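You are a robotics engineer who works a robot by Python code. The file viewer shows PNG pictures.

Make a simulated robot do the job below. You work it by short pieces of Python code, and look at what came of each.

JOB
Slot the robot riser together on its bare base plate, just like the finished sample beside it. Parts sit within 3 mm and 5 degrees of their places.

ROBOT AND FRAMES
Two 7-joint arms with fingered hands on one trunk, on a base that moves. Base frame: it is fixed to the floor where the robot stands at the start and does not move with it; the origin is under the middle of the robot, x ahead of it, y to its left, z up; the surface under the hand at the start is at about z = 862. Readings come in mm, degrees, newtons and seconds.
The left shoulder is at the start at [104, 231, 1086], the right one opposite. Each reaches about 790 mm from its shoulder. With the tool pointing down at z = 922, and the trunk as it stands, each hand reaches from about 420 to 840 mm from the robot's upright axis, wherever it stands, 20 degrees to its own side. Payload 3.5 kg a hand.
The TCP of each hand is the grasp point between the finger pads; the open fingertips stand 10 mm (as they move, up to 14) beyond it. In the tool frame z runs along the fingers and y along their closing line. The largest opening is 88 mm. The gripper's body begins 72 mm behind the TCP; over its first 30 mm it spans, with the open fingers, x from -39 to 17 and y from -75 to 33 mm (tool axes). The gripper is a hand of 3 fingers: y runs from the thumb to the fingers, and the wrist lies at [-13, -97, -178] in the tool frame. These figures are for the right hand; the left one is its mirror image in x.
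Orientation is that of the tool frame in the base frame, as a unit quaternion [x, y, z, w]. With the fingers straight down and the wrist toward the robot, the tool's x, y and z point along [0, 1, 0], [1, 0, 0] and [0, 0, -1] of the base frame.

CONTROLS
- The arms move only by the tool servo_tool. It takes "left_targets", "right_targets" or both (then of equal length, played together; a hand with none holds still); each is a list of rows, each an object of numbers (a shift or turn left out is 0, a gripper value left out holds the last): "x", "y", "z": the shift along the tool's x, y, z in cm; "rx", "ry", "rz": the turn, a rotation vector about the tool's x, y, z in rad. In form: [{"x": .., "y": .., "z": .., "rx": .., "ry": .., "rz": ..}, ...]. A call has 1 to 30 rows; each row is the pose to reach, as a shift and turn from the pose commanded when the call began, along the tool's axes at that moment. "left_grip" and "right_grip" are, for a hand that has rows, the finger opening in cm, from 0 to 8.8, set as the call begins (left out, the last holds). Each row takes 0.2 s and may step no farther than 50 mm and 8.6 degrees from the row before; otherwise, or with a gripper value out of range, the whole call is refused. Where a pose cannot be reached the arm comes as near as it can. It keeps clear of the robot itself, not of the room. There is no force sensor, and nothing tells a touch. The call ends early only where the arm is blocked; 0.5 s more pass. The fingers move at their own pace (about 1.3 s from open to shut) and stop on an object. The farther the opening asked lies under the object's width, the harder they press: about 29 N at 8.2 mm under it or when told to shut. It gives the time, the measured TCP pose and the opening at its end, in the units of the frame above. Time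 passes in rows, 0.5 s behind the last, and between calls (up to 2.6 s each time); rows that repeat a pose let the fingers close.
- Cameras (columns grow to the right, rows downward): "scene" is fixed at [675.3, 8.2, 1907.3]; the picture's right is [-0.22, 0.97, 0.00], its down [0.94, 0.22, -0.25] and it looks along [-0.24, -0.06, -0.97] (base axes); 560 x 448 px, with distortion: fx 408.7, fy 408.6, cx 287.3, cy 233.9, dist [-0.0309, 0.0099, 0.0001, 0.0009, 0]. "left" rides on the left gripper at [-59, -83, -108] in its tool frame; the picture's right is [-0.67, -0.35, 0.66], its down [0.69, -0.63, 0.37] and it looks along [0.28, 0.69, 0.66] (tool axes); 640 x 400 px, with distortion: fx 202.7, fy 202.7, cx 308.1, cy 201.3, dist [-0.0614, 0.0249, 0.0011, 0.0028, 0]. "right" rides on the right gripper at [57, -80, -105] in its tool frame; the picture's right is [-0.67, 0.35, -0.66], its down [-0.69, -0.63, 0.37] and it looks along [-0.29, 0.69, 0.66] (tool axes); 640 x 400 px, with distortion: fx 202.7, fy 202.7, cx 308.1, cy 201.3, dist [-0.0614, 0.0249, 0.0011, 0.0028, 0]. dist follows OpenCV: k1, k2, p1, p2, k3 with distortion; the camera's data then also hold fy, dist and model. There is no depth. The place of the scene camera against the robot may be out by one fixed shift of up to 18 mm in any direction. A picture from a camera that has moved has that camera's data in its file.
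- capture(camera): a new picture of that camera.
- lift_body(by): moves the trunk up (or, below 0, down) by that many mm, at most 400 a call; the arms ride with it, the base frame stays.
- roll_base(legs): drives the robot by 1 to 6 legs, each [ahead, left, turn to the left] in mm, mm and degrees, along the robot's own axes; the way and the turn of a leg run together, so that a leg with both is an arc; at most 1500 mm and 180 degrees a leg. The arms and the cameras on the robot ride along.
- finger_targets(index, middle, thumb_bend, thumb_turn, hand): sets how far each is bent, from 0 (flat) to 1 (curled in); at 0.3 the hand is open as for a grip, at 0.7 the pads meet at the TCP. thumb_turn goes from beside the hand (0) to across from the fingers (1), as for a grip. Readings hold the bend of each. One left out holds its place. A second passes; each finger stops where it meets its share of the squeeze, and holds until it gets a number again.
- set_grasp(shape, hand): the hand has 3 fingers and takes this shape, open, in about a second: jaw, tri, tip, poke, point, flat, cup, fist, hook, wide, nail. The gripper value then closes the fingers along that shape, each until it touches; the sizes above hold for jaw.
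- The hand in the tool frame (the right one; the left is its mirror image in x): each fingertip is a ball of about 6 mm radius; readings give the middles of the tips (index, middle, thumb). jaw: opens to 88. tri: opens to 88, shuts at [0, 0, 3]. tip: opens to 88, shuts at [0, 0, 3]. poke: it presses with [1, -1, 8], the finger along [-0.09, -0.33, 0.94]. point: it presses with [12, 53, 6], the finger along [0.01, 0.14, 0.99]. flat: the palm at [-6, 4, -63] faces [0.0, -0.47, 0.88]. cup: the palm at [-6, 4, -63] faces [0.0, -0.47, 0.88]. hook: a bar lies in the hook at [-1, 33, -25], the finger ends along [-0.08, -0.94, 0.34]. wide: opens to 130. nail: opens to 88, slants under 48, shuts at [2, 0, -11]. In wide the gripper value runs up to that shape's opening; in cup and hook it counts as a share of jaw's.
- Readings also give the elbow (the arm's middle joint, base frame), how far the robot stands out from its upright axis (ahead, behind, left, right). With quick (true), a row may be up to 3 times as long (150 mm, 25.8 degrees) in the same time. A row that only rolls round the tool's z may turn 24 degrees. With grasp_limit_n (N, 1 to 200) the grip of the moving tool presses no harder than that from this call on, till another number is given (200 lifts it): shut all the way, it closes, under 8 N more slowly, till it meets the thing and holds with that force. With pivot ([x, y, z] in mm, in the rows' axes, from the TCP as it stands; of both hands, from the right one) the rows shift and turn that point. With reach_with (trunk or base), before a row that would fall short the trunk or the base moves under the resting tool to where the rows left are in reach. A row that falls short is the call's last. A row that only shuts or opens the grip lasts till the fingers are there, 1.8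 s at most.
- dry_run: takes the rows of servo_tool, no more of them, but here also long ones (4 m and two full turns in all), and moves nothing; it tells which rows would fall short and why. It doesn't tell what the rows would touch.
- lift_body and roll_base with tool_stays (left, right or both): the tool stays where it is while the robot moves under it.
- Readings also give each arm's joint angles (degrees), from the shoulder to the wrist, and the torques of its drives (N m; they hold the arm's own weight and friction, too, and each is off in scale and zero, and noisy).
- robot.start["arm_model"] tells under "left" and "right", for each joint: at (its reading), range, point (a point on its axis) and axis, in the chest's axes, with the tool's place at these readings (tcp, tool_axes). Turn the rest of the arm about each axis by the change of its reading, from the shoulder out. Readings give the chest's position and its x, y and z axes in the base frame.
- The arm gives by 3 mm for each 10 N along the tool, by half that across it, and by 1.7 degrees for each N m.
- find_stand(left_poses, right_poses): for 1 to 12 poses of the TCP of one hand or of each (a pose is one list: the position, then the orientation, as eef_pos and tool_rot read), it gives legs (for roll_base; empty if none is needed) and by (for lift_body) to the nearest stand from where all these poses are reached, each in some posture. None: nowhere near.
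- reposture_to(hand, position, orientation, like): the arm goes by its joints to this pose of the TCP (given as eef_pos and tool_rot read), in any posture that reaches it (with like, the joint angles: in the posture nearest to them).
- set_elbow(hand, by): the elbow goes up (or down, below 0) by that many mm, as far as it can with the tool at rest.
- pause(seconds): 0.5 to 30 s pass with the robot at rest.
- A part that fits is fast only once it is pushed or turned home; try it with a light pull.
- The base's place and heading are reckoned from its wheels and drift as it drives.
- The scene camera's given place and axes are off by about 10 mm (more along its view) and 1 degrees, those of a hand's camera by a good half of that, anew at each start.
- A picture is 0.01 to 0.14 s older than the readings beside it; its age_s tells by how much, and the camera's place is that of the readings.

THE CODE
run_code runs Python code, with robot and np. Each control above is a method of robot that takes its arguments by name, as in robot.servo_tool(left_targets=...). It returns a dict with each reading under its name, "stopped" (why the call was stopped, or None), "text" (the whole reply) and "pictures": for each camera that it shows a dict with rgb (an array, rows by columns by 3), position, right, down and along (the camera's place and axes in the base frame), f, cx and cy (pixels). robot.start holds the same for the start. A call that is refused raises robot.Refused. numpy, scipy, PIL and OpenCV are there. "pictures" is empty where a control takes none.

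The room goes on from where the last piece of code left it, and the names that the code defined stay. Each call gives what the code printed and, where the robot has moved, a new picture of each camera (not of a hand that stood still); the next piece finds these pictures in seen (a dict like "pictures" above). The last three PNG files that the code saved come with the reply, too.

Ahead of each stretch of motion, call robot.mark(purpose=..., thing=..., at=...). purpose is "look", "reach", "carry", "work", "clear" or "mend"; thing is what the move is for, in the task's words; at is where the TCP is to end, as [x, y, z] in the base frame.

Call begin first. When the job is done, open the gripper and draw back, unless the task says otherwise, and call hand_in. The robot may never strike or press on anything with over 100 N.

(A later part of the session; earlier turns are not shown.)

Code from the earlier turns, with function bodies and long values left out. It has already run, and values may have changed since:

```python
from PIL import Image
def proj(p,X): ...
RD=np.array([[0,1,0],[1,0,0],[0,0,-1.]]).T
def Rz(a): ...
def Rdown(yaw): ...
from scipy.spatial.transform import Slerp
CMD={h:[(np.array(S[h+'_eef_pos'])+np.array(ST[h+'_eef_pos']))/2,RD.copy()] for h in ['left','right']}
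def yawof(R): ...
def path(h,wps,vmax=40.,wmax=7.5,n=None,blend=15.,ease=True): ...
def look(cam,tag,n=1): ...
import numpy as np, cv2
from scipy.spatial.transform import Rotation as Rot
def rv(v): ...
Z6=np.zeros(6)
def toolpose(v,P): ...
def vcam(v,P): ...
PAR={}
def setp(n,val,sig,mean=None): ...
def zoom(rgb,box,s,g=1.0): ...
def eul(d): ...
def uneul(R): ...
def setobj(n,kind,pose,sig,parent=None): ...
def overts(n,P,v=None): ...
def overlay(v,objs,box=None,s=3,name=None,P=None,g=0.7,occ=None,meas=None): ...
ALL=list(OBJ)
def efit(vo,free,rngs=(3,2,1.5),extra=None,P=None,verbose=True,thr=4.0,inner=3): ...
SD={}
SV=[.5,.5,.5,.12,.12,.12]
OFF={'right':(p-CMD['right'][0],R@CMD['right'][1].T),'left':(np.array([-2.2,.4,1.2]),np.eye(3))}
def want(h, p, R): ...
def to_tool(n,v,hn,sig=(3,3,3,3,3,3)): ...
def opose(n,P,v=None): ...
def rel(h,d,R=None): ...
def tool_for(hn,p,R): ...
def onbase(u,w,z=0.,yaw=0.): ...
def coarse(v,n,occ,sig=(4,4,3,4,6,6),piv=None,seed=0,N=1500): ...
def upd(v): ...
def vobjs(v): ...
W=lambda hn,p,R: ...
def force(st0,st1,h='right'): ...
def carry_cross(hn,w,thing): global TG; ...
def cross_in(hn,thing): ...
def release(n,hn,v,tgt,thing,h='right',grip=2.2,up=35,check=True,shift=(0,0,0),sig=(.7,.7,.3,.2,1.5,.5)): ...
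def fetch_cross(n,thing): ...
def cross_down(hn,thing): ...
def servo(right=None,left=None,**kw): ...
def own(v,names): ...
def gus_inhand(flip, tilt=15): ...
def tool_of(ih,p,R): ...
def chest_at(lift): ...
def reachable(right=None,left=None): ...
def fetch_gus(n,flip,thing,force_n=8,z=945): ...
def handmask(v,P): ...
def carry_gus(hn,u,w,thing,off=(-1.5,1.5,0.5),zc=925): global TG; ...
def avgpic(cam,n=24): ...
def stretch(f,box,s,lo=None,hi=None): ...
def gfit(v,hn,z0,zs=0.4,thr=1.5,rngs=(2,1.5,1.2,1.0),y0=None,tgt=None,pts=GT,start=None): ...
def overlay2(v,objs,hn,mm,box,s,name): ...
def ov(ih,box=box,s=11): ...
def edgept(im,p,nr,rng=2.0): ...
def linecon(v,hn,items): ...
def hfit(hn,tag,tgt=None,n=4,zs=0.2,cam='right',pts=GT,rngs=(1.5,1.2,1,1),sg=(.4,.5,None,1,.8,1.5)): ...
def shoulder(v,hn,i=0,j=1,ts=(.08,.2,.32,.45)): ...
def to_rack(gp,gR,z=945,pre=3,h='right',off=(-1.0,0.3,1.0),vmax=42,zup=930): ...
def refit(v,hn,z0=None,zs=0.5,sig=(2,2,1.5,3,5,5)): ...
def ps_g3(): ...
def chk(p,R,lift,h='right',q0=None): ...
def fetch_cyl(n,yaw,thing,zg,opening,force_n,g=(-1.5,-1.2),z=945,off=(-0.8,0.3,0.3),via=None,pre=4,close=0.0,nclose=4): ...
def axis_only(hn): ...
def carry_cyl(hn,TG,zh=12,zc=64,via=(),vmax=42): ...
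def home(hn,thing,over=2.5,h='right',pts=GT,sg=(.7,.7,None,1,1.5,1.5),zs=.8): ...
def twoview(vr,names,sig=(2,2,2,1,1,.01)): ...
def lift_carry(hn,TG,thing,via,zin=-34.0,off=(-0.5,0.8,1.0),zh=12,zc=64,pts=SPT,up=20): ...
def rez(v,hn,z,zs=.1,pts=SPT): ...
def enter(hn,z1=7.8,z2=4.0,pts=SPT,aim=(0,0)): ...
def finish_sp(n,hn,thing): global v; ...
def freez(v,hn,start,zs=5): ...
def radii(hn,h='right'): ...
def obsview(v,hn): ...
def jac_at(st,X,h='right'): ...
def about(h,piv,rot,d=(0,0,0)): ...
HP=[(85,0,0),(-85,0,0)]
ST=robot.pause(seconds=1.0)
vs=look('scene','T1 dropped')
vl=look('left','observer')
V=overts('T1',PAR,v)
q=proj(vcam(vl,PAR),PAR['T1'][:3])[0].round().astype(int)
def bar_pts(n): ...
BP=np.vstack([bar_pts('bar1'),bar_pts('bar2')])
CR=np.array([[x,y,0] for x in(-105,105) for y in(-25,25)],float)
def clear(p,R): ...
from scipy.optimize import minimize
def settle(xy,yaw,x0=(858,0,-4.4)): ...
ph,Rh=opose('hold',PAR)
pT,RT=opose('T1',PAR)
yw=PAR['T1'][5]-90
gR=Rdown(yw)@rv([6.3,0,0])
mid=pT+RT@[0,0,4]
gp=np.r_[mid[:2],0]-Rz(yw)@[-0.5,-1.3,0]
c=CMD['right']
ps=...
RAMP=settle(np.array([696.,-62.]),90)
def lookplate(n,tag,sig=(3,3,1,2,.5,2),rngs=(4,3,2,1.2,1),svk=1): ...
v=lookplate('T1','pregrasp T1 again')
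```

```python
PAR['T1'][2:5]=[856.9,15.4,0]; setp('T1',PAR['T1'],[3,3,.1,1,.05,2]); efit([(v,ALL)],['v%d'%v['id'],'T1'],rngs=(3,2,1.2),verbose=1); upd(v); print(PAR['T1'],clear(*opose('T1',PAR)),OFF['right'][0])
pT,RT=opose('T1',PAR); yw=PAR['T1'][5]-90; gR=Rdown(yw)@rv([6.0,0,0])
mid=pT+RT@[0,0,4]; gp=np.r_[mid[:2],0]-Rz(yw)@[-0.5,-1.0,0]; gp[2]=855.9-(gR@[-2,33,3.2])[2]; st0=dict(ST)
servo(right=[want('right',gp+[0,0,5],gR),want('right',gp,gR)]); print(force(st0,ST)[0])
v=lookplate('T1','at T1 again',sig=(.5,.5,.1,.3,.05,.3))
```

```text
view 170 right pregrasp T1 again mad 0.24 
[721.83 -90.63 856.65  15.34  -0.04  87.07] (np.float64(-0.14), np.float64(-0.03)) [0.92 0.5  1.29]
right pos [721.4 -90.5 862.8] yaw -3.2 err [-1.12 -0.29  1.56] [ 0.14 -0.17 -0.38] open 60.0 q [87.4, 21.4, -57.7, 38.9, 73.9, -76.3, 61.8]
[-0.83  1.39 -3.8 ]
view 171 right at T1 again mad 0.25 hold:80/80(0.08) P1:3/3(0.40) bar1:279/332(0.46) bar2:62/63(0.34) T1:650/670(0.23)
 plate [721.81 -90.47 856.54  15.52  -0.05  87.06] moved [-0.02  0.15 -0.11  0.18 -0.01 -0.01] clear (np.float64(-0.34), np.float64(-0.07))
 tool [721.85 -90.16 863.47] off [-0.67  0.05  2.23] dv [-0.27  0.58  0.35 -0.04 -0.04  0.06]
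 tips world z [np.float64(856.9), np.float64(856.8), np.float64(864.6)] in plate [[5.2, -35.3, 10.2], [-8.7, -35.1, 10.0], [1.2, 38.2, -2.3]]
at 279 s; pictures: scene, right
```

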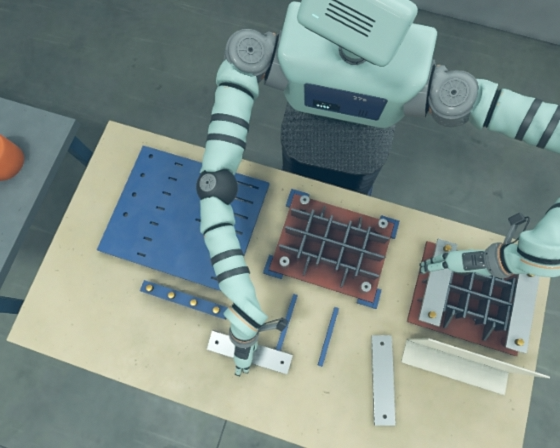

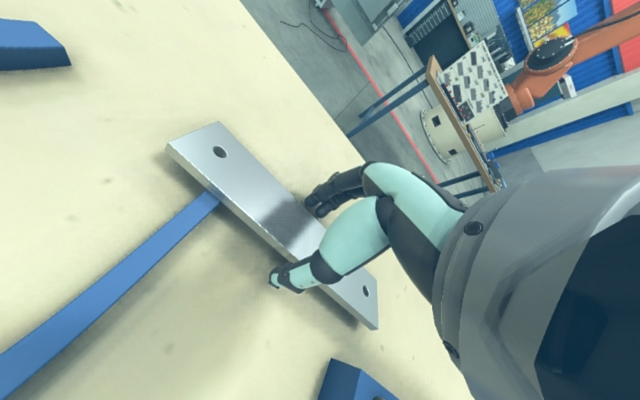

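```python
servo(right=[CMD['right']]*5,right_grip=3.0,grasp_limit_n=18); print(force(st0,ST)[0],ST['right_fingertips'],ST['right_bend'])
v=lookplate('T1','grasped T1 again',sig=(3,3,2,3,2,2),rngs=(5,4,3,2,1.2,1))
overlay(v,['T1','bar1'],(120,100,400,360),4,'a.png',occ=ALL)
```

```text
right pos [723.8 -90.3 862.9] yaw -3.1 err [ 1.28 -0.09  1.66] [ 0.23 -0.09 -0.23] open 42.0 q [87.4, 21.3, -57.6, 38.6, 73.9, -76.1, 61.6]
[-2.18 -0.27 -0.79] [[5.4, 28.9, 3.3], [-8.4, 29.9, 3.2], [0.1, -28.1, 3.3]] [0.49, 0.49, 0.55, 1.0]
view 172 right grasped T1 again mad 0.25 hold:76/76(0.07) bar1:280/335(0.40) bar2:54/61(0.32) T1:655/672(0.25)
 plate [722.78 -90.22 855.7   14.7    0.35  85.93] moved [ 0.96  0.25 -0.84 -0.83  0.4  -1.13] clear (np.float64(-1.37), np.float64(-1.06))
 tool [722.81 -89.91 862.71] off [0.29 0.31 1.47] dv [-0.96  0.08 -0.8   0.05  0.   -0.02]
 tips world z [np.float64(856.3), np.float64(856.2), np.float64(862.5)] in plate [[6.2, -27.2, 7.8], [-7.6, -28.4, 8.0], [-0.0, 29.1, -0.6]]
at 280 s; pictures: scene, right, a.png
```

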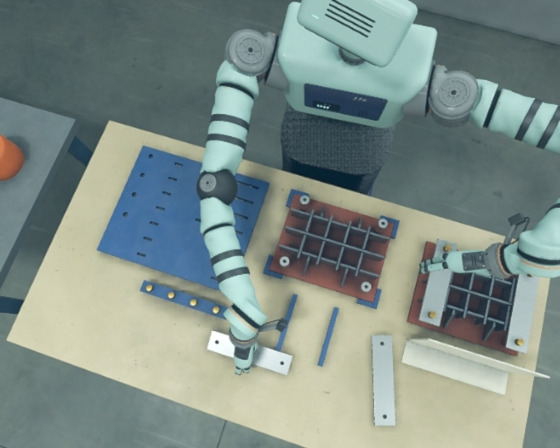

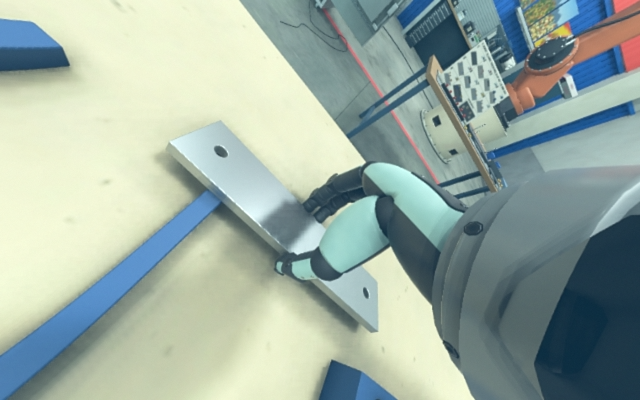

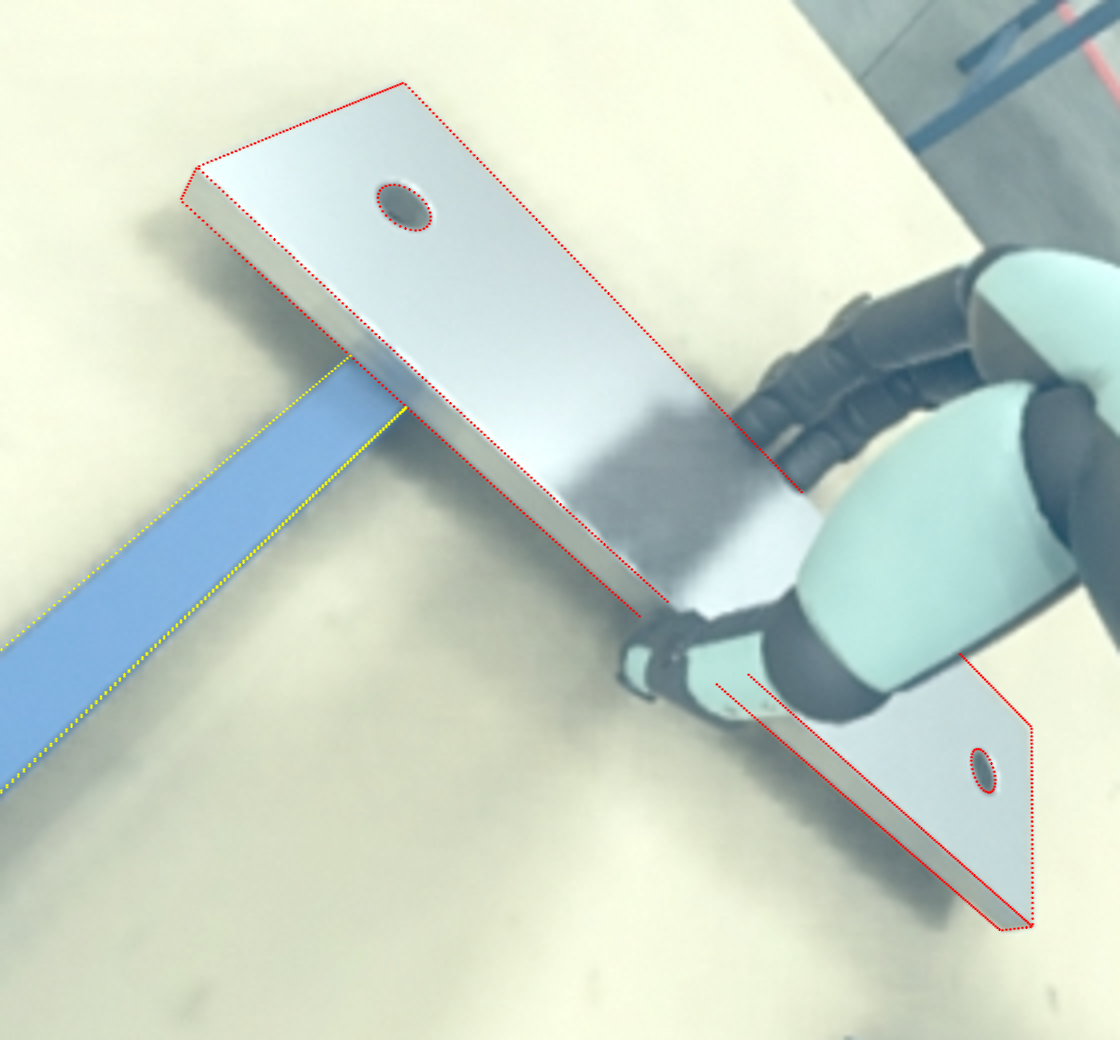

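```python
PAR['T1'][2:5]=[856.6,14.7,0.0]; setp('T1',PAR['T1'],[3,3,.1,1,.1,2]); efit([(v,ALL)],['v%d'%v['id'],'T1'],rngs=(3,2,1.2),verbose=0); upd(v); print(PAR['T1'],clear(*opose('T1',PAR)),OFF['right'][0])
hn='hT1'; to_tool('T1',v,hn); ALL.remove('T1'); print(PAR[hn]); IH0=PAR[hn].copy()
def lifted(xy,e,gap):
    p=np.r_[xy,858.]; R=eul(e)
    for i in range(3): p[2]+=gap-min(x for x in clear(p,R) if x is not None)
    return p,R
a=PAR['T1'].copy(); b=np.r_[RAMP[0],3,-4.7,90]; OFF['right']=(np.array([0.0,0.3,0.6]),np.eye(3))
pl=[lifted((a+(b-a)*t)[:2],(a+(b-a)*t)[3:],g) for t,g in((0,1.5),(.1,3),(.3,3),(.5,3),(.7,3),(.9,2.5),(1,1.5),(1,-0.7))]
print([p[0].round(1).tolist() for p in pl]); ps=[W(hn,*p) for p in pl]
robot.mark(purpose='mend',thing='lay top plate across the rest bar for a deeper grip',at=ps[-1][0].tolist())
if reachable(ps):
    servo(right=ps); print(ST['right_fingertips'],force(st0,ST)[0]); TG=RAMP
    v=hfit(hn,'T1 on ramp',n=4,zs=2,rngs=(5,3,2,1.2,1),sg=(2,2,None,3,3,3),pts=HP); print(PAR[hn]-IH0,clear(*opose(hn,PAR,v)))
    overlay(v,[hn,'bar1'],(120,100,400,360),4,'a.png',occ=v['objs'])
```

```text
[722.4  -90.42 856.44  14.78  -0.04  86.27] (np.float64(-0.1), np.float64(-0.03)) [0.3  0.33 1.67]
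[ 0.3  -0.59 -6.47  8.72  0.2  89.33]
[[722.4, -90.4, 858.0], [719.8, -87.6, 860.2], [714.5, -81.9, 861.4], [709.2, -76.2, 862.1], [703.9, -70.5, 862.5], [698.6, -64.8, 862.2], [696.0, -62.0, 861.5], [696.0, -62.0, 859.3]]
right pos [694.1 -64.8 873.9] yaw -0.5 err [-0.95 -2.54  8.76] [-0.44 -0.73 -0.46] open 32.4 q [80.7, 32.0, -61.6, 69.4, 60.1, -72.9, 81.8]
[[5.3, 21.0, 2.6], [-10.5, 22.5, 2.6], [0.0, -22.1, 1.9]] [ -2.09   6.28 -14.7 ]
 view 173 fit 329/677 mad 0.43 in hand [-0.74 -3.39 -6.21 14.55 -1.26 90.68] off [-0.45 -2.13  8.43]
 vs target [-4.58  1.39  8.6   8.59 -1.1   0.7 ] pts [[-4.59, 2.19, 10.22], [-4.56, 0.59, 6.98]]
 tips in part [[8.6, -20.2, 8.8], [-7.2, -21.5, 9.5], [3.6, 21.7, -1.3]]
[-1.04 -2.8   0.26  5.83 -1.46  1.35] (np.float64(2.82), np.float64(7.38))
at 282 s; pictures: scene, right, a.png
```

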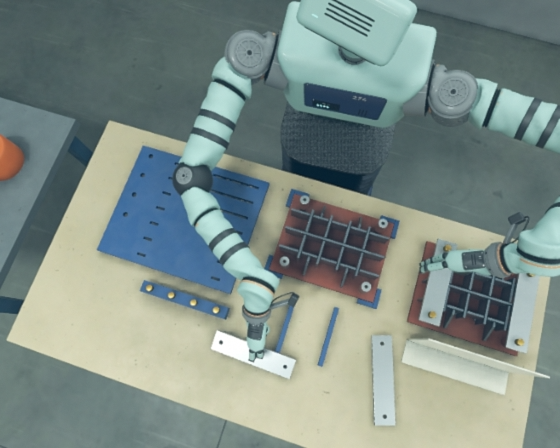

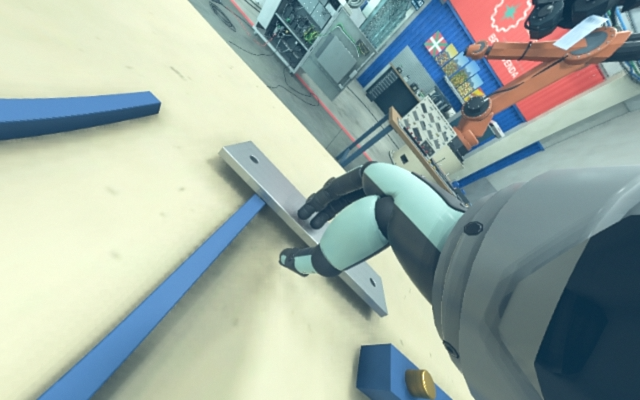

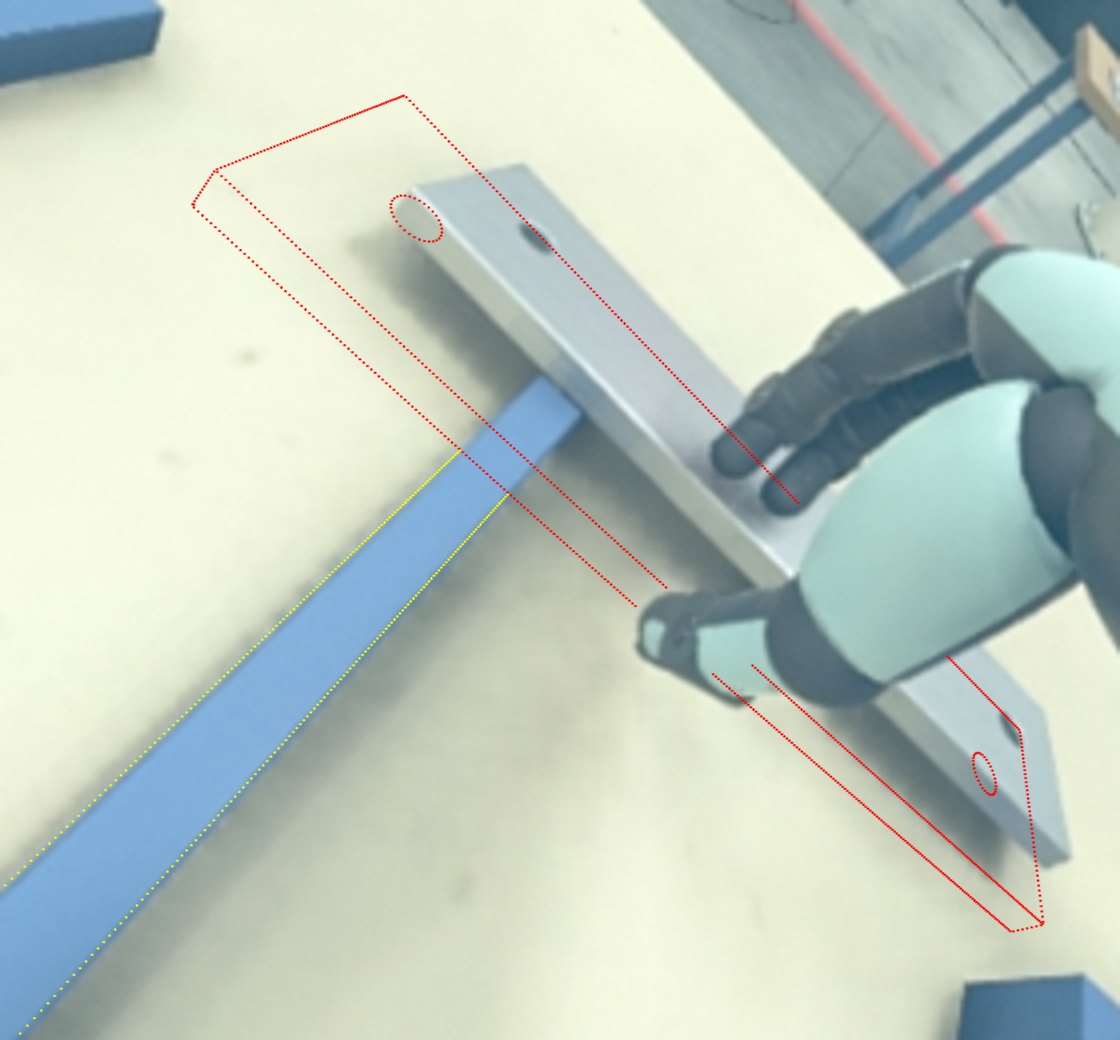

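```python
del v['held']; ALL.append('T1'); v['objs']=list(ALL)
vs=look('scene','T1 dropped 2'); vs['fim']=avgpic('scene',8)[1]; setp('v%d'%vs['id'],Z6,[.01]*6); vs['objs']=list(ALL)
setobj('T1','top',np.array([723,-82,856.6,14.5,0,86.]),[10,10,3,6,1,5])
coarse(v,'T1',ALL,sig=(6,4,1,2,.5,3),piv=PAR['T1'][:3].copy())
setp('T1',PAR['T1'],[5,5,2,4,2,3]); efit([(v,ALL),(vs,['T1'],ALL)],['T1','v%d'%v['id']],rngs=(4,3,2,1.5,1.2,1),thr=2,verbose=2); print(PAR['T1'],SD['T1'],clear(*opose('T1',PAR)))
pT,RT=opose('T1',PAR); p,R=toolpose(v,PAR); print([(RT.T@(p+R@np.array(t)-pT)).round(1).tolist() for t in ST['right_fingertips']]); L=(BP[:453]-pT)@RT; m=np.abs(L[:,1])<25; print(L[m][np.argsort(-L[m,2])[:3]])
Image.fromarray(np.hstack([overlay(vs,['T1','bar1','bar2'],(190,280,350,390),6,occ=ALL),overlay(v,['T1','bar1'],(190,110,410,330),3,occ=ALL)])).save('a.png')
```

```text
coarse T1 [ 1.4  -2.58 -0.87 -0.73 -0.63 -2.59] score 0.545 (was 0.257)
view 173 right T1 on ramp mad 0.19 hold:126/129(0.12) P1:46/49(0.20) bar1:304/304(0.24) bar2:209/209(0.19) T1:522/537(0.20)
view 174 scene T1 dropped 2 mad 0.13 T1:214/280(0.13)
[724.68 -80.86 855.66  14.85  -0.32  83.51] [0.1  0.08 0.11 0.11 0.07 0.09] (np.float64(-1.42), np.float64(0.56))
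[[20.7, 15.6, 14.4], [5.3, 12.1, 14.3], [10.8, 55.1, -0.6]]
[[50.   24.65 -0.56]
 [55.9  24.85 -0.65]]
at 282 s; pictures: a.png
```

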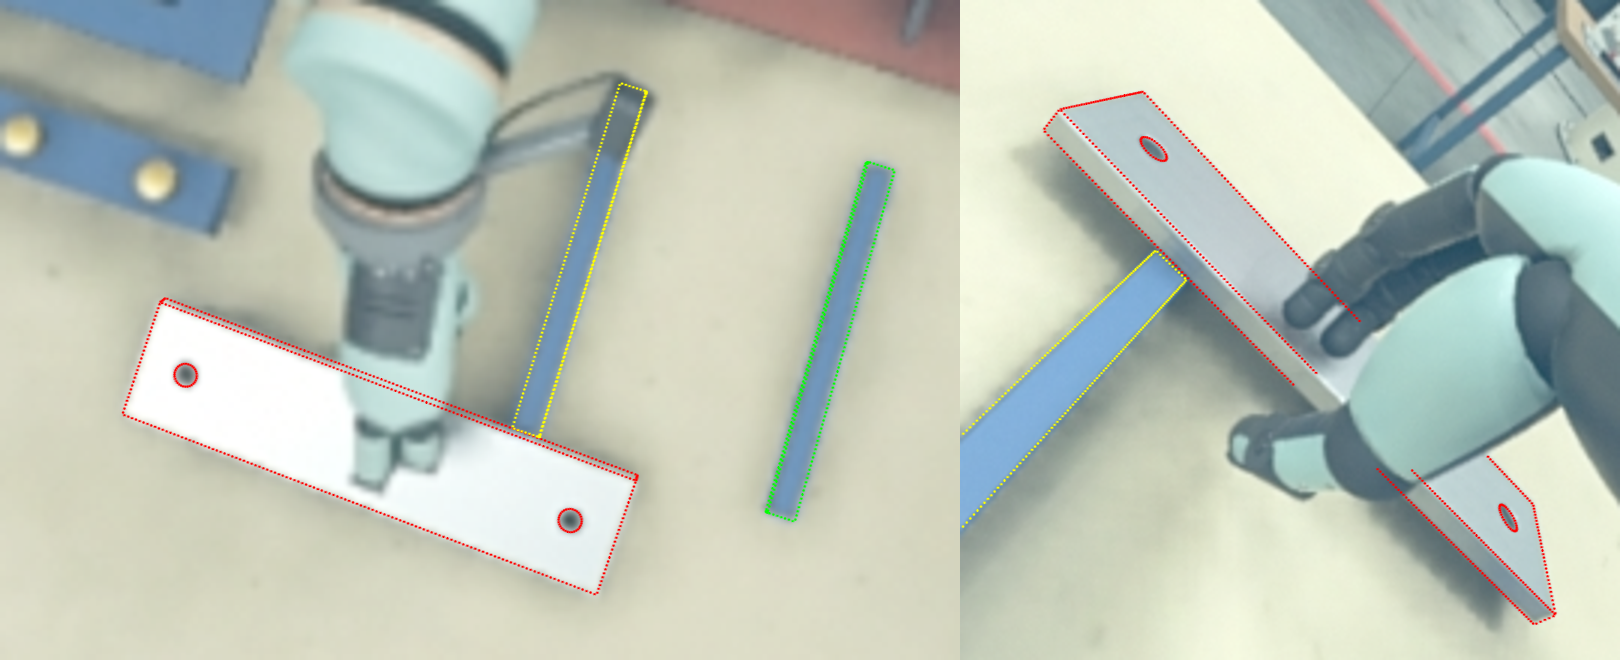

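```python
c=CMD['right']; robot.mark(purpose='mend',thing='lift fingers off the top plate',at=(c[0]+[-1,-1.5,17]).tolist())
servo(right=[rel('right',[-1,-1.5,8]),rel('right',[-1,-2,17])])
v=lookplate('T1','off T1',sig=(2,2,.5,1,.3,1))
```

```text
right pos [693.1 -65.2 882.5] yaw -0.3 err [-0.95 -0.94  0.36] [-0.04  0.32 -0.24] open 30.8 q [81.3, 32.7, -60.8, 70.3, 62.4, -74.6, 81.5]
view 175 right off T1 mad 0.18 hold:130/136(0.12) P1:56/58(0.20) bar1:290/290(0.19) bar2:209/210(0.18) T1:502/529(0.19)
 plate [725.18 -80.74 855.38  14.26  -0.11  83.45] moved [ 0.51  0.13 -0.28 -0.59  0.21 -0.06] clear (np.float64(-1.07), None)
 tool [693.73 -63.99 881.84] off [-0.32  0.27 -0.29] dv [ 0.28  0.4  -0.47  0.16  0.17  0.06]
 tips world z [np.float64(881.7), np.float64(880.4), np.float64(877.9)] in plate [[20.9, 18.9, 22.3], [6.4, 17.2, 21.4], [10.8, 58.7, 8.3]]
at 284 s; pictures: scene, right
```

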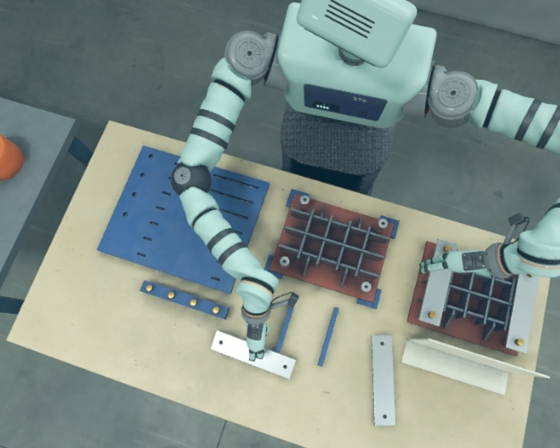

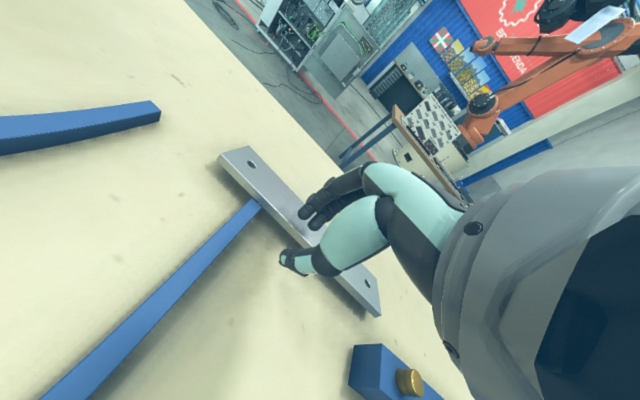

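```python
PAR['T1'][2]+=1.0; PAR['T1'][4]=0; setp('T1',PAR['T1'],[3,3,.05,1,.05,2]); efit([(v,ALL)],['v%d'%v['id'],'T1'],rngs=(3,2,1.2),verbose=1); upd(v); print(PAR['T1'],clear(*opose('T1',PAR)),OFF['right'][0])
Image.fromarray(np.hstack([zoom(v['fim'].astype(np.uint8),(230,175,290,235),12,.8),overlay(v,['T1','bar1'],(230,175,290,235),12,occ=ALL)])).save('a.png')
pT,RT=opose('T1',PAR); gR=Rdown(-3)@rv([3,0,0]); ft=np.array([-2,39,3.2])
X=pT+RT@[16,-25,8]; g0=np.r_[X[0]+13,X[1],856.9]-gR@ft; print(g0,[(g0+gR@t).round(1) for t in ([5,39,3.3],[-9,39,3],[0,-39,2.3])],(pT+RT@[16,25,8]).round(1))
OFF['right']=(np.array([-0.3,0.3,0.8]),np.eye(3))
ps=path('right',[want('right',np.r_[g0[:2]-[8,0],884],gR),want('right',g0+[0,0,14],gR),want('right',g0+[0,0,0],gR)],vmax=18,blend=4)
print([p[0].round(0).tolist() for p in ps],reachable(ps))
```

```text
view 175 right off T1 mad 0.18 
[724.67 -80.72 856.28  14.52  -0.08  83.32] (np.float64(-0.23), np.float64(0.85)) [-0.41  0.31 -0.09]
[726.94 -63.86 862.14] [array([765.9, -60.9, 856.8]), array([765.2, -74.9, 857.1]), array([687.9, -61.8, 861.9])] [704.5 -62.3 870.3]
[[702.0, -64.0, 882.0], [719.0, -64.0, 882.0], [727.0, -64.0, 870.0], [727.0, -64.0, 861.0]] True
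at 284 s; pictures: scene, a.png
```

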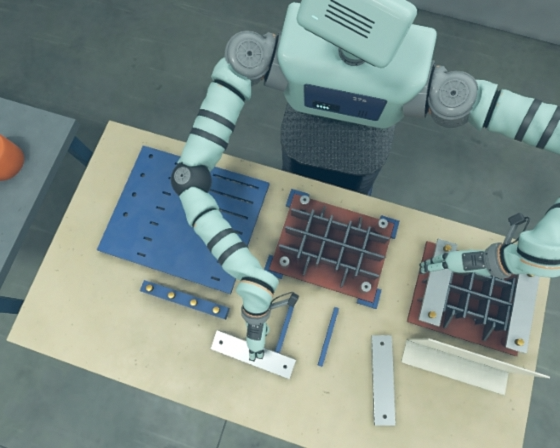

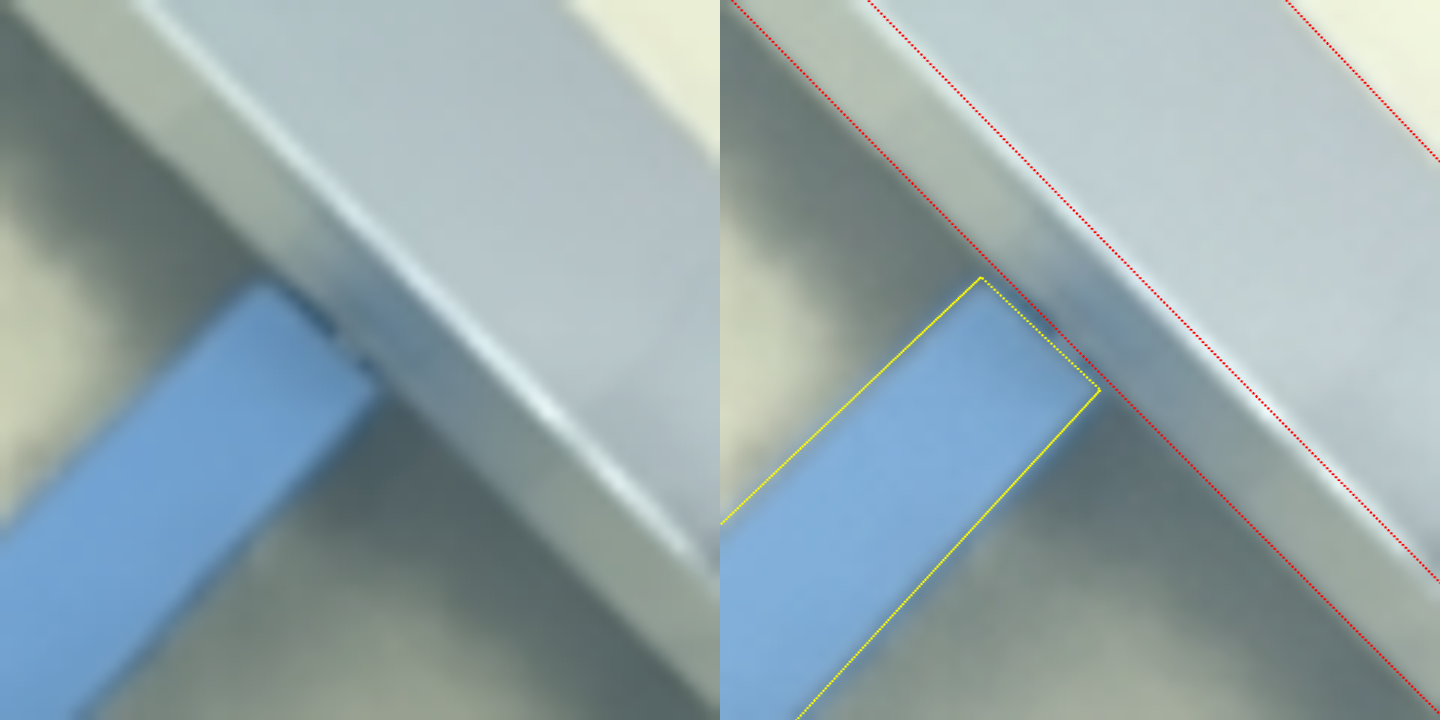

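```python
robot.mark(purpose='mend',thing='push top plate up onto the rest bar',at=(g0+[-30,0,0]).tolist())
servo(right=ps,right_grip=6.6); st0=dict(ST)
v=lookplate('T1','behind T1',sig=(1,1,.1,.5,.1,1))
```

```text
right pos [726.4 -63.8 862.9] yaw -3.2 err [-0.84  0.36  1.56] [-0.08  0.08 -0.16] open 64.8 q [88.9, 18.3, -60.2, 37.3, 70.8, -73.3, 64.5]
view 176 right behind T1 mad 0.23 hold:35/35(0.09) bar1:343/355(0.29) bar2:122/124(0.29) T1:640/657(0.19)
 plate [724.69 -80.61 856.21  13.96  -0.18  83.65] moved [ 0.02  0.12 -0.08 -0.56 -0.1   0.33] clear (np.float64(-0.25), np.float64(0.56))
 tool [727.11 -63.51 863.18] off [-0.13  0.65  1.85] dv [ 0.53 -0.07 -0.02  0.07  0.01  0.05]
 tips world z [np.float64(857.9), np.float64(856.8), np.float64(862.8)] in plate [[24.0, -37.3, 10.9], [10.2, -38.2, 10.1], [14.7, 40.8, -3.4]]
at 285 s; pictures: scene, right
```

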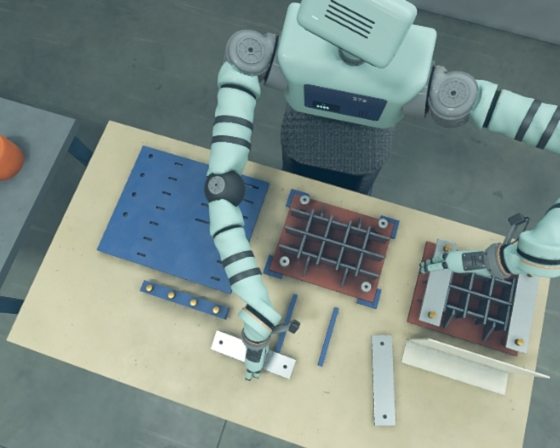

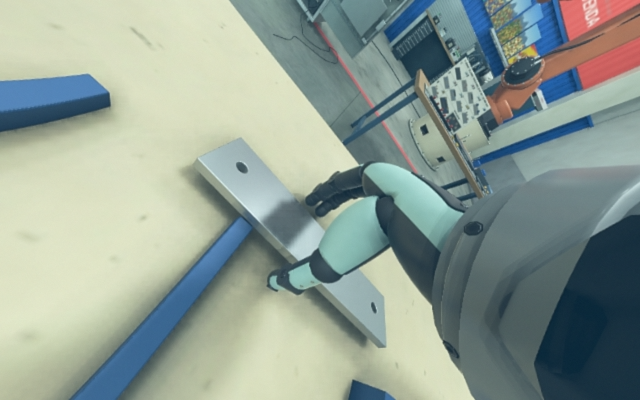

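```python
servo(right=[rel('right',[-4,0.2,-1.6]),rel('right',[-10,0.5,-1.8]),rel('right',[-17,0.9,-1.8])]); print(force(st0,ST)[0],ST['right_fingertips'])
def findplate(n,tag,guess,sig=(5,4,2,6,3,3),keepobj=None):
    v=look('right',tag); v['fim']=avgpic('right',6)[1]; setp('v%d'%v['id'],Z6,SV); v['objs']=list(ALL); old=PAR[n].copy(); PAR[n]=np.array(guess,float)
    efit([(v,[o for o in ALL if o!=n],ALL)],['v%d'%v['id']],verbose=0); coarse(v,n,ALL,sig=sig,piv=PAR[n][:3].copy())
    setp(n,PAR[n],[3,3,2,3,2,3]); efit([(v,ALL)],['v%d'%v['id'],n],rngs=(3,2,1.2,1),verbose=2); upd(v); p,R=toolpose(v,PAR); pT,RT=opose(n,PAR)
    print(' plate',PAR[n],'moved',PAR[n]-old,'clear',clear(pT,RT)); print(' tool',p,'off',OFF['right'][0],'dv',PAR['v%d'%v['id']])
    print(' tips world z',[round((p+R@np.array(t))[2],1) for t in ST['right_fingertips']],'in plate',[(RT.T@(p+R@np.array(t)-pT)).round(1).tolist() for t in ST['right_fingertips']])
    overlay(v,[n,'bar1','bar2'],(120,100,400,360),4,'a.png',occ=ALL); return v
v=findplate('T1','pushed T1',PAR['T1']+[-6,0,0,0,0,1])
```

```text
right pos [708.7 -62.8 862. ] yaw -3.2 err [-1.54  0.46  2.46] [-0.26 -0.4  -0.23] open 67.3 q [86.2, 22.7, -60.7, 49.2, 69.7, -78.0, 72.5]
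[-4.84  0.54 -1.22] [[4.3, 41.5, 3.0], [-8.9, 41.0, 3.1], [-0.2, -40.9, 2.6]]
 coarse T1 [ 0.29 -0.46 -0.44  1.87  0.49 -1.16] score 0.552 (was 0.465)
view 177 right pushed T1 mad 0.23 hold:85/85(0.08) P1:20/21(0.35) bar1:380/387(0.30) bar2:171/171(0.27) T1:595/624(0.18)
 plate [718.39 -80.5  856.42  16.55   0.14  83.8 ] moved [-6.3   0.11  0.21  2.59  0.33  0.15] clear (np.float64(-1.05), np.float64(-0.25))
 tool [709.72 -62.47 861.63] off [-0.52  0.79  2.09] dv [ 0.71 -0.55  0.12  0.13  0.1   0.08]
 tips world z [np.float64(856.6), np.float64(856.5), np.float64(861.0)] in plate [[23.4, -29.1, 8.9], [10.2, -29.4, 8.9], [14.6, 50.7, -10.2]]
at 286 s; pictures: scene, right, a.png
```

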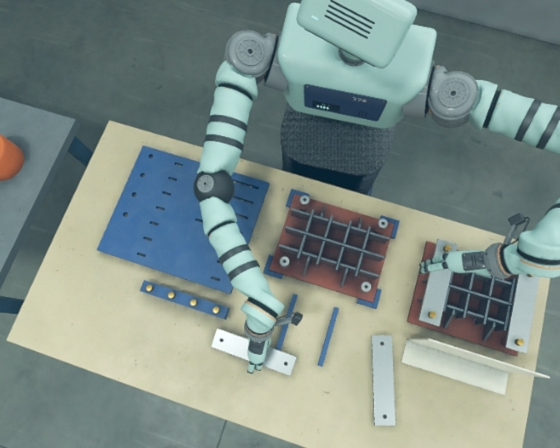

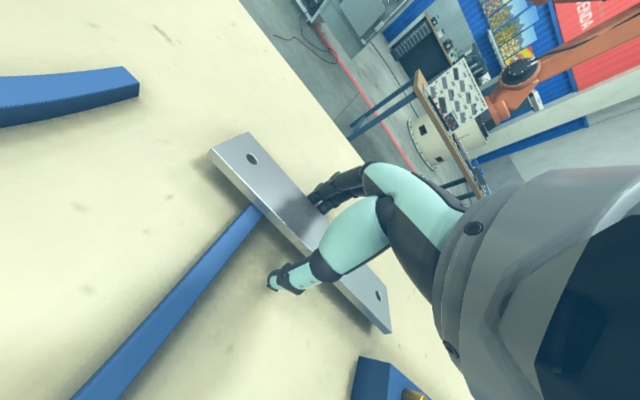

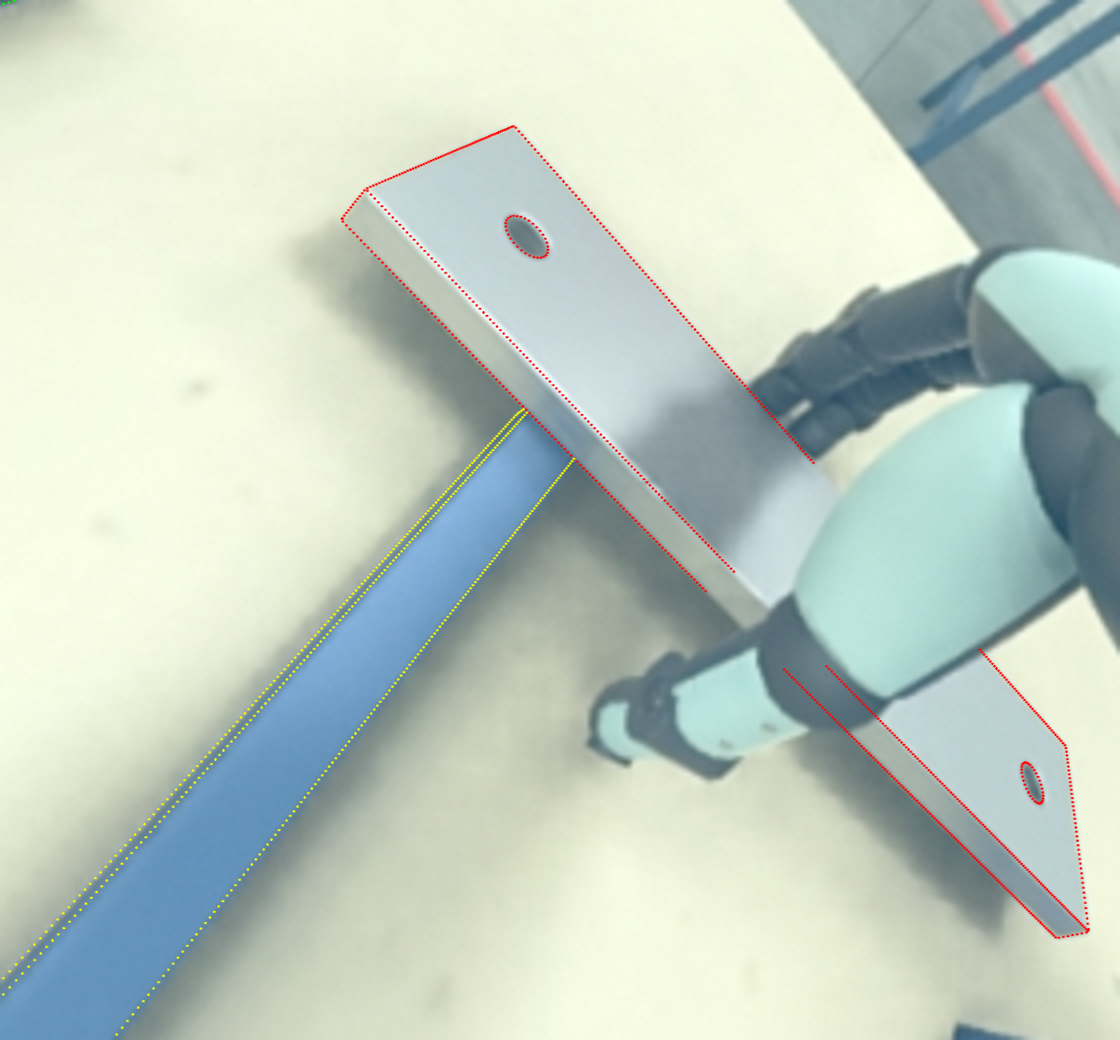

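```python
servo(right=[rel('right',[-5,1.5,0]),rel('right',[-10,3,0.7]),rel('right',[-14,4,2.5]),rel('right',[-16,4,5])]); print(force(st0,ST)[0],ST['right_fingertips'])
g=settle(np.array([701.,-79.]),85); v=findplate('T1','pushed T1 b',np.r_[g[0],uneul(g[1])]+[0,0,0,8,2,0],sig=(5,3,2,10,3,3))
```

```text
right pos [694.1 -60.1 865.5] yaw -3.2 err [-0.14 -0.84  0.96] [-0.16  0.17 -0.16] open 64.9 q [84.9, 25.1, -60.7, 56.4, 70.1, -81.9, 77.4]
[-1.89  0.88  0.44] [[4.9, 36.7, 4.4], [-8.8, 37.0, 4.3], [-0.2, -40.9, 2.6]]
 coarse T1 [ 1.98  1.19 -1.51 -8.36 -1.92 -2.49] score 0.520 (was 0.183)
view 178 right pushed T1 b mad 0.19 hold:151/158(0.13) P1:63/66(0.19) P2:3/3(0.07) bar1:350/356(0.30) bar2:219/220(0.22) T1:592/609(0.16)
 plate [699.19 -77.   857.17   0.28  -4.21  82.15] moved [-19.19   3.5    0.76 -16.26  -4.35  -1.65] clear (np.float64(-0.76), np.float64(-0.92))
 tool [694.36 -59.34 864.64] off [ 0.12 -0.07  0.1 ] dv [-0.05  0.18 -0.34  0.14  0.05 -0.01]
 tips world z [np.float64(858.2), np.float64(858.3), np.float64(864.3)] in plate [[24.7, -28.7, -0.6], [11.1, -30.1, 0.5], [13.8, 48.1, 5.9]]
at 288 s; pictures: scene, right, a.png
```

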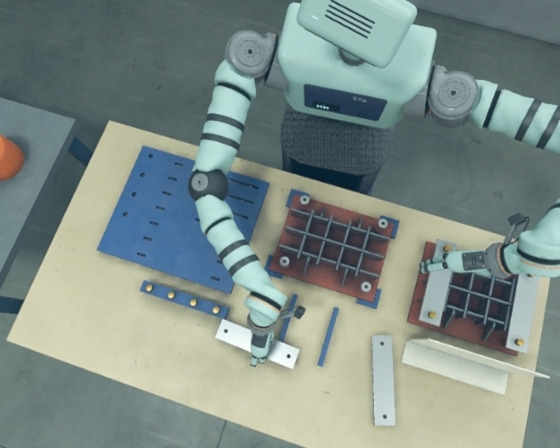

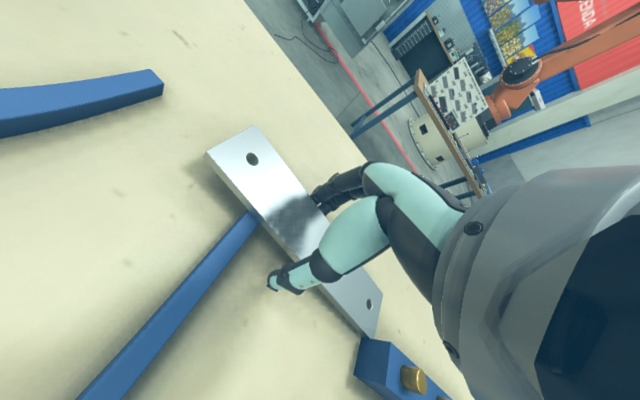

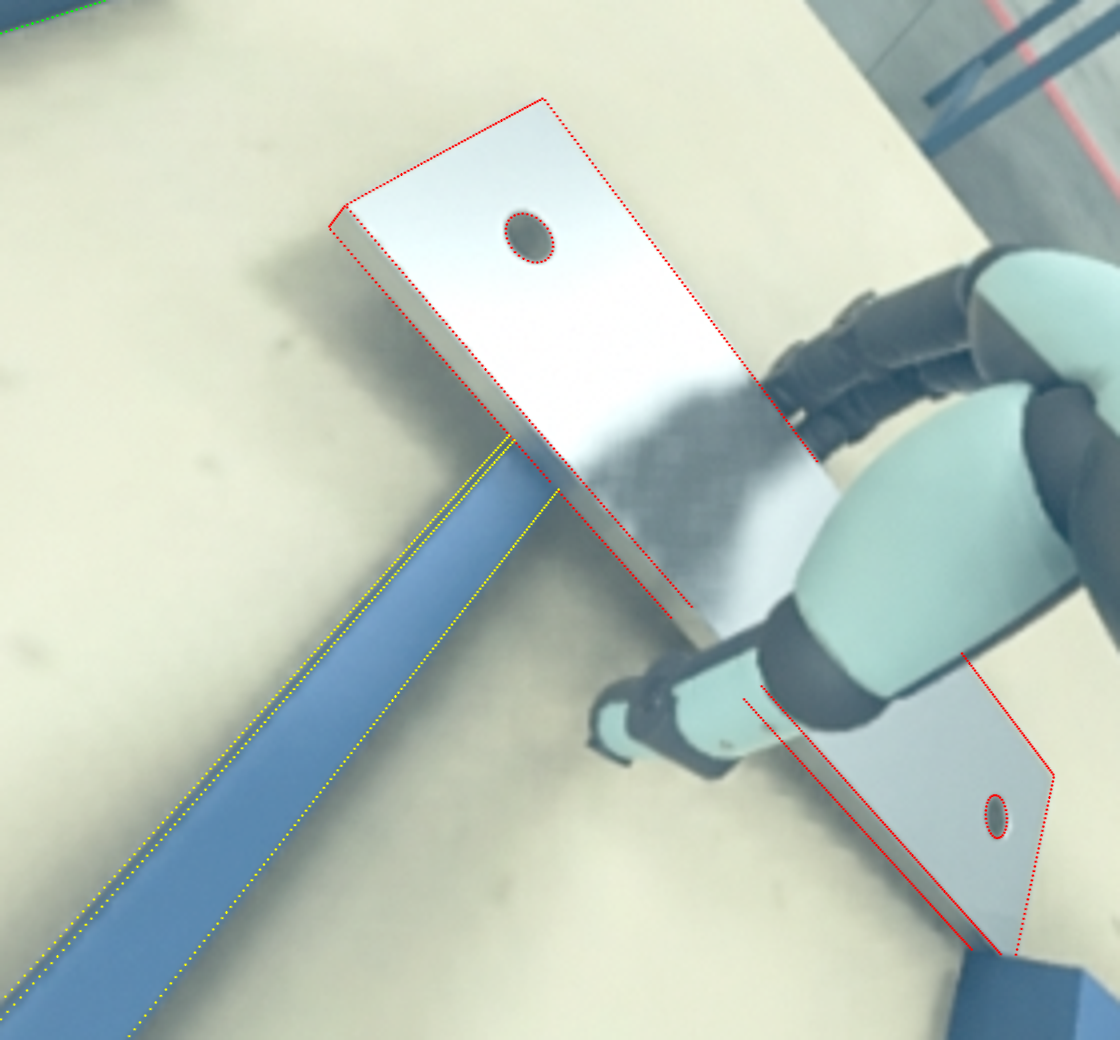

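```python
PAR['T1'][2]+=0.8; setp('T1',PAR['T1'],[3,3,.05,1,.3,2]); efit([(v,ALL)],['v%d'%v['id'],'T1'],rngs=(3,2,1.2),verbose=1); upd(v); print(PAR['T1'],clear(*opose('T1',PAR)),OFF['right'][0])
def deep_grasp(n,ztip=2.4):
    pT,RT=opose(n,PAR); F=RT@Rz(-90)@rv([0.5,0,0]); return pT+RT@[0,0,ztip+2.9]+F@[1.0,1.0,0],F@RD
gp,gR=deep_grasp('T1'); pT,RT=opose('T1',PAR); print(gp,[(RT.T@(gp+gR@np.array(t)-pT)).round(1).tolist() for t in ([5,28,3.3],[-9,28,3],[0,-29,2.4])],[(gp+gR@np.array(t))[2].round(1) for t in ([5,28,3.3],[-9,28,3],[0,-29,2.4])])
robot.mark(purpose='reach',thing='first top plate',at=gp.tolist())
c=CMD['right']; OFF['right']=(np.array([0,0.2,0.5]),np.eye(3))
servo(right=[(c[0]+[4,-3,0.5],Slerp([0,1],Rot.from_matrix([c[1],gR]))([.4]).as_matrix()[0]),want('right',gp,gR)],right_grip=6.4); st0=dict(ST)
v=lookplate('T1','deep at T1',sig=(1,1,.05,.5,.1,1))
```

```text
view 178 right pushed T1 b mad 0.21 
[698.61 -77.12 857.91   0.59  -4.59  82.46] (np.float64(-0.85), np.float64(0.15)) [ 0.12 -0.07  0.17]
[699.73 -76.69 863.27] [[6.0, -29.0, 2.1], [-8.0, -29.0, 2.2], [1.0, 28.0, 2.9]] [np.float64(860.1), np.float64(859.2), np.float64(861.2)]
right pos [699.3 -77.7 863.8] yaw -7.5 err [-0.43 -0.81  1.03] [0.09 0.23 0.02] open 62.9 q [81.9, 29.2, -59.4, 61.5, 67.1, -78.8, 83.0]
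view 179 right deep at T1 mad 0.20 hold:168/177(0.13) P1:64/68(0.25) P2:6/6(0.11) bar1:209/217(0.28) bar2:136/136(0.27) T1:620/653(0.19)
 plate [698.71 -77.17 857.83   0.41  -4.55  82.45] moved [ 0.1  -0.06 -0.08 -0.18  0.05 -0.01] clear (np.float64(-0.77), np.float64(0.03))
 tool [698.95 -77.49 863.54] off [-0.78 -0.6   0.77] dv [ 0.03 -0.13 -0.36  0.13  0.03  0.1 ]
 tips world z [np.float64(859.6), np.float64(859.8), np.float64(862.7)] in plate [[5.4, -37.4, 1.6], [-9.2, -38.1, 3.0], [0.3, 39.1, 4.6]]
at 289 s; pictures: scene, right
```

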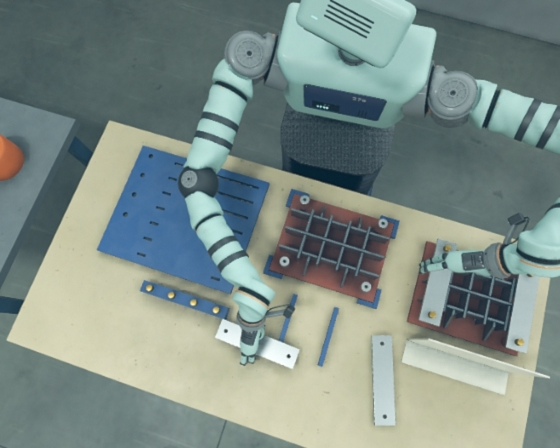

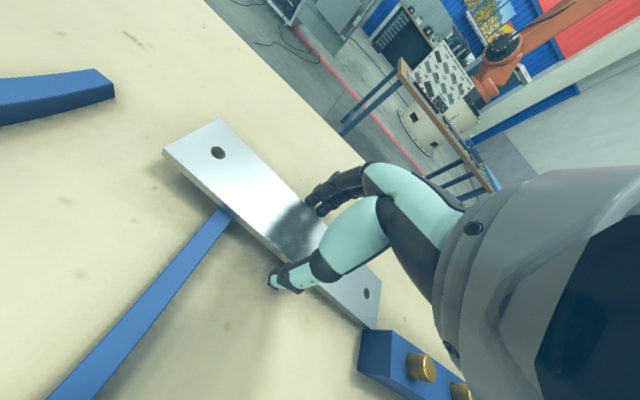

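```python
servo(right=[about('right',[0,30,3],[-0.8,0,0],[0,0.4,-0.3])]*5,right_grip=0.0,grasp_limit_n=20); print(force(st0,ST)[0],ST['right_fingertips'],ST['right_bend'])
v=lookplate('T1','deep grasp T1',sig=(3,3,1,2,1,2),rngs=(4,3,2,1.2,1))
hn='hT1'; to_tool('T1',v,hn); ALL.remove('T1'); IH0=PAR[hn].copy(); print(IH0); TG=onbase(0,-105,50,180)
robot.mark(purpose='carry',thing='first top plate onto the right spacers',at=tool_for(hn,*TG)[0].tolist())
c=CMD['right']; servo(right=[(c[0]+d,c[1]@rv([0,-a,0])) for d,a in (([1,1,2],0),([3,2,6],1),([4,4,11],2.5),([4,6,16],4))]); print(ST['right_fingertips'],ST['right_bend'],force(st0,ST)[0])
v=hfit(hn,'T1 lifted deep',n=4,zs=2,rngs=(5,3,2,1.2,1),sg=(2,2,None,3,3,3),pts=HP); print(PAR[hn]-IH0,PAR['v%d'%v['id']],uneul(opose(hn,PAR,v)[1]))
overlay(v,[hn],(120,100,400,360),4,'a.png',occ=v['objs'])
```

```text
right pos [699.7 -76.8 862. ] yaw -7.9 err [ 0.01 -0.35 -0.05] [ 0.14  0.22 -0.26] open 42.0 q [81.6, 29.3, -59.6, 62.1, 66.0, -78.5, 84.1]
[ 1.07 -0.42  0.22] [[5.4, 27.0, 3.2], [-9.0, 27.6, 3.5], [0.1, -28.5, 2.5]] [0.51, 0.5, 0.52, 1.0]
view 180 right deep grasp T1 mad 0.18 hold:166/172(0.14) P1:65/68(0.18) bar1:210/219(0.29) bar2:135/135(0.32) T1:622/652(0.15)
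 plate [699.24 -76.86 857.17   0.09  -4.19  82.16] moved [ 0.53  0.31 -0.66 -0.32  0.35 -0.29] clear (np.float64(-0.65), np.float64(-1.01))
 tool [699.47 -76.66 862.49] off [-0.23 -0.22  0.43] dv [-0.14 -0.19 -0.11  0.18  0.16  0.06]
 tips world z [np.float64(859.7), np.float64(858.0), np.float64(860.1)] in plate [[6.1, -27.2, 2.1], [-8.3, -27.8, 1.5], [0.8, 28.3, 2.9]]
[-0.18 -0.73 -5.28 -0.16  1.19 89.98]
right pos [702.9 -69.9 878.6] yaw -8.0 err [-0.79  0.55  0.55] [ 0.15  0.19 -0.42] open 40.1 q [85.4, 27.2, -61.8, 59.2, 68.1, -82.6, 84.6]
[[5.4, 27.0, 3.2], [-9.0, 27.6, 3.5], [-0.1, -28.9, 2.8]] [0.51, 0.5, 0.55, 1.0] [ 0.88 -0.58  5.57]
 view 181 fit 651/670 mad 0.17 in hand [-0.38 -0.73 -6.09 -0.08 -0.25 90.39] off [-1.2   0.71 -0.31]
 vs target [-298.8    -2.31  -38.31    0.     -1.55  -92.94] pts [[-388.16, -87.16, -36.01], [-209.44, 82.55, -40.62]]
 tips in part [[6.0, -27.4, 2.8], [-8.5, -27.9, 2.6], [0.8, 28.5, 3.3]]
[-0.2   0.   -0.81  0.09 -1.44  0.42] [-0.38 -0.   -0.83  0.13  0.07  0.1 ] [ 0.02 -1.55 82.51]
at 292 s; pictures: scene, right, a.png
```

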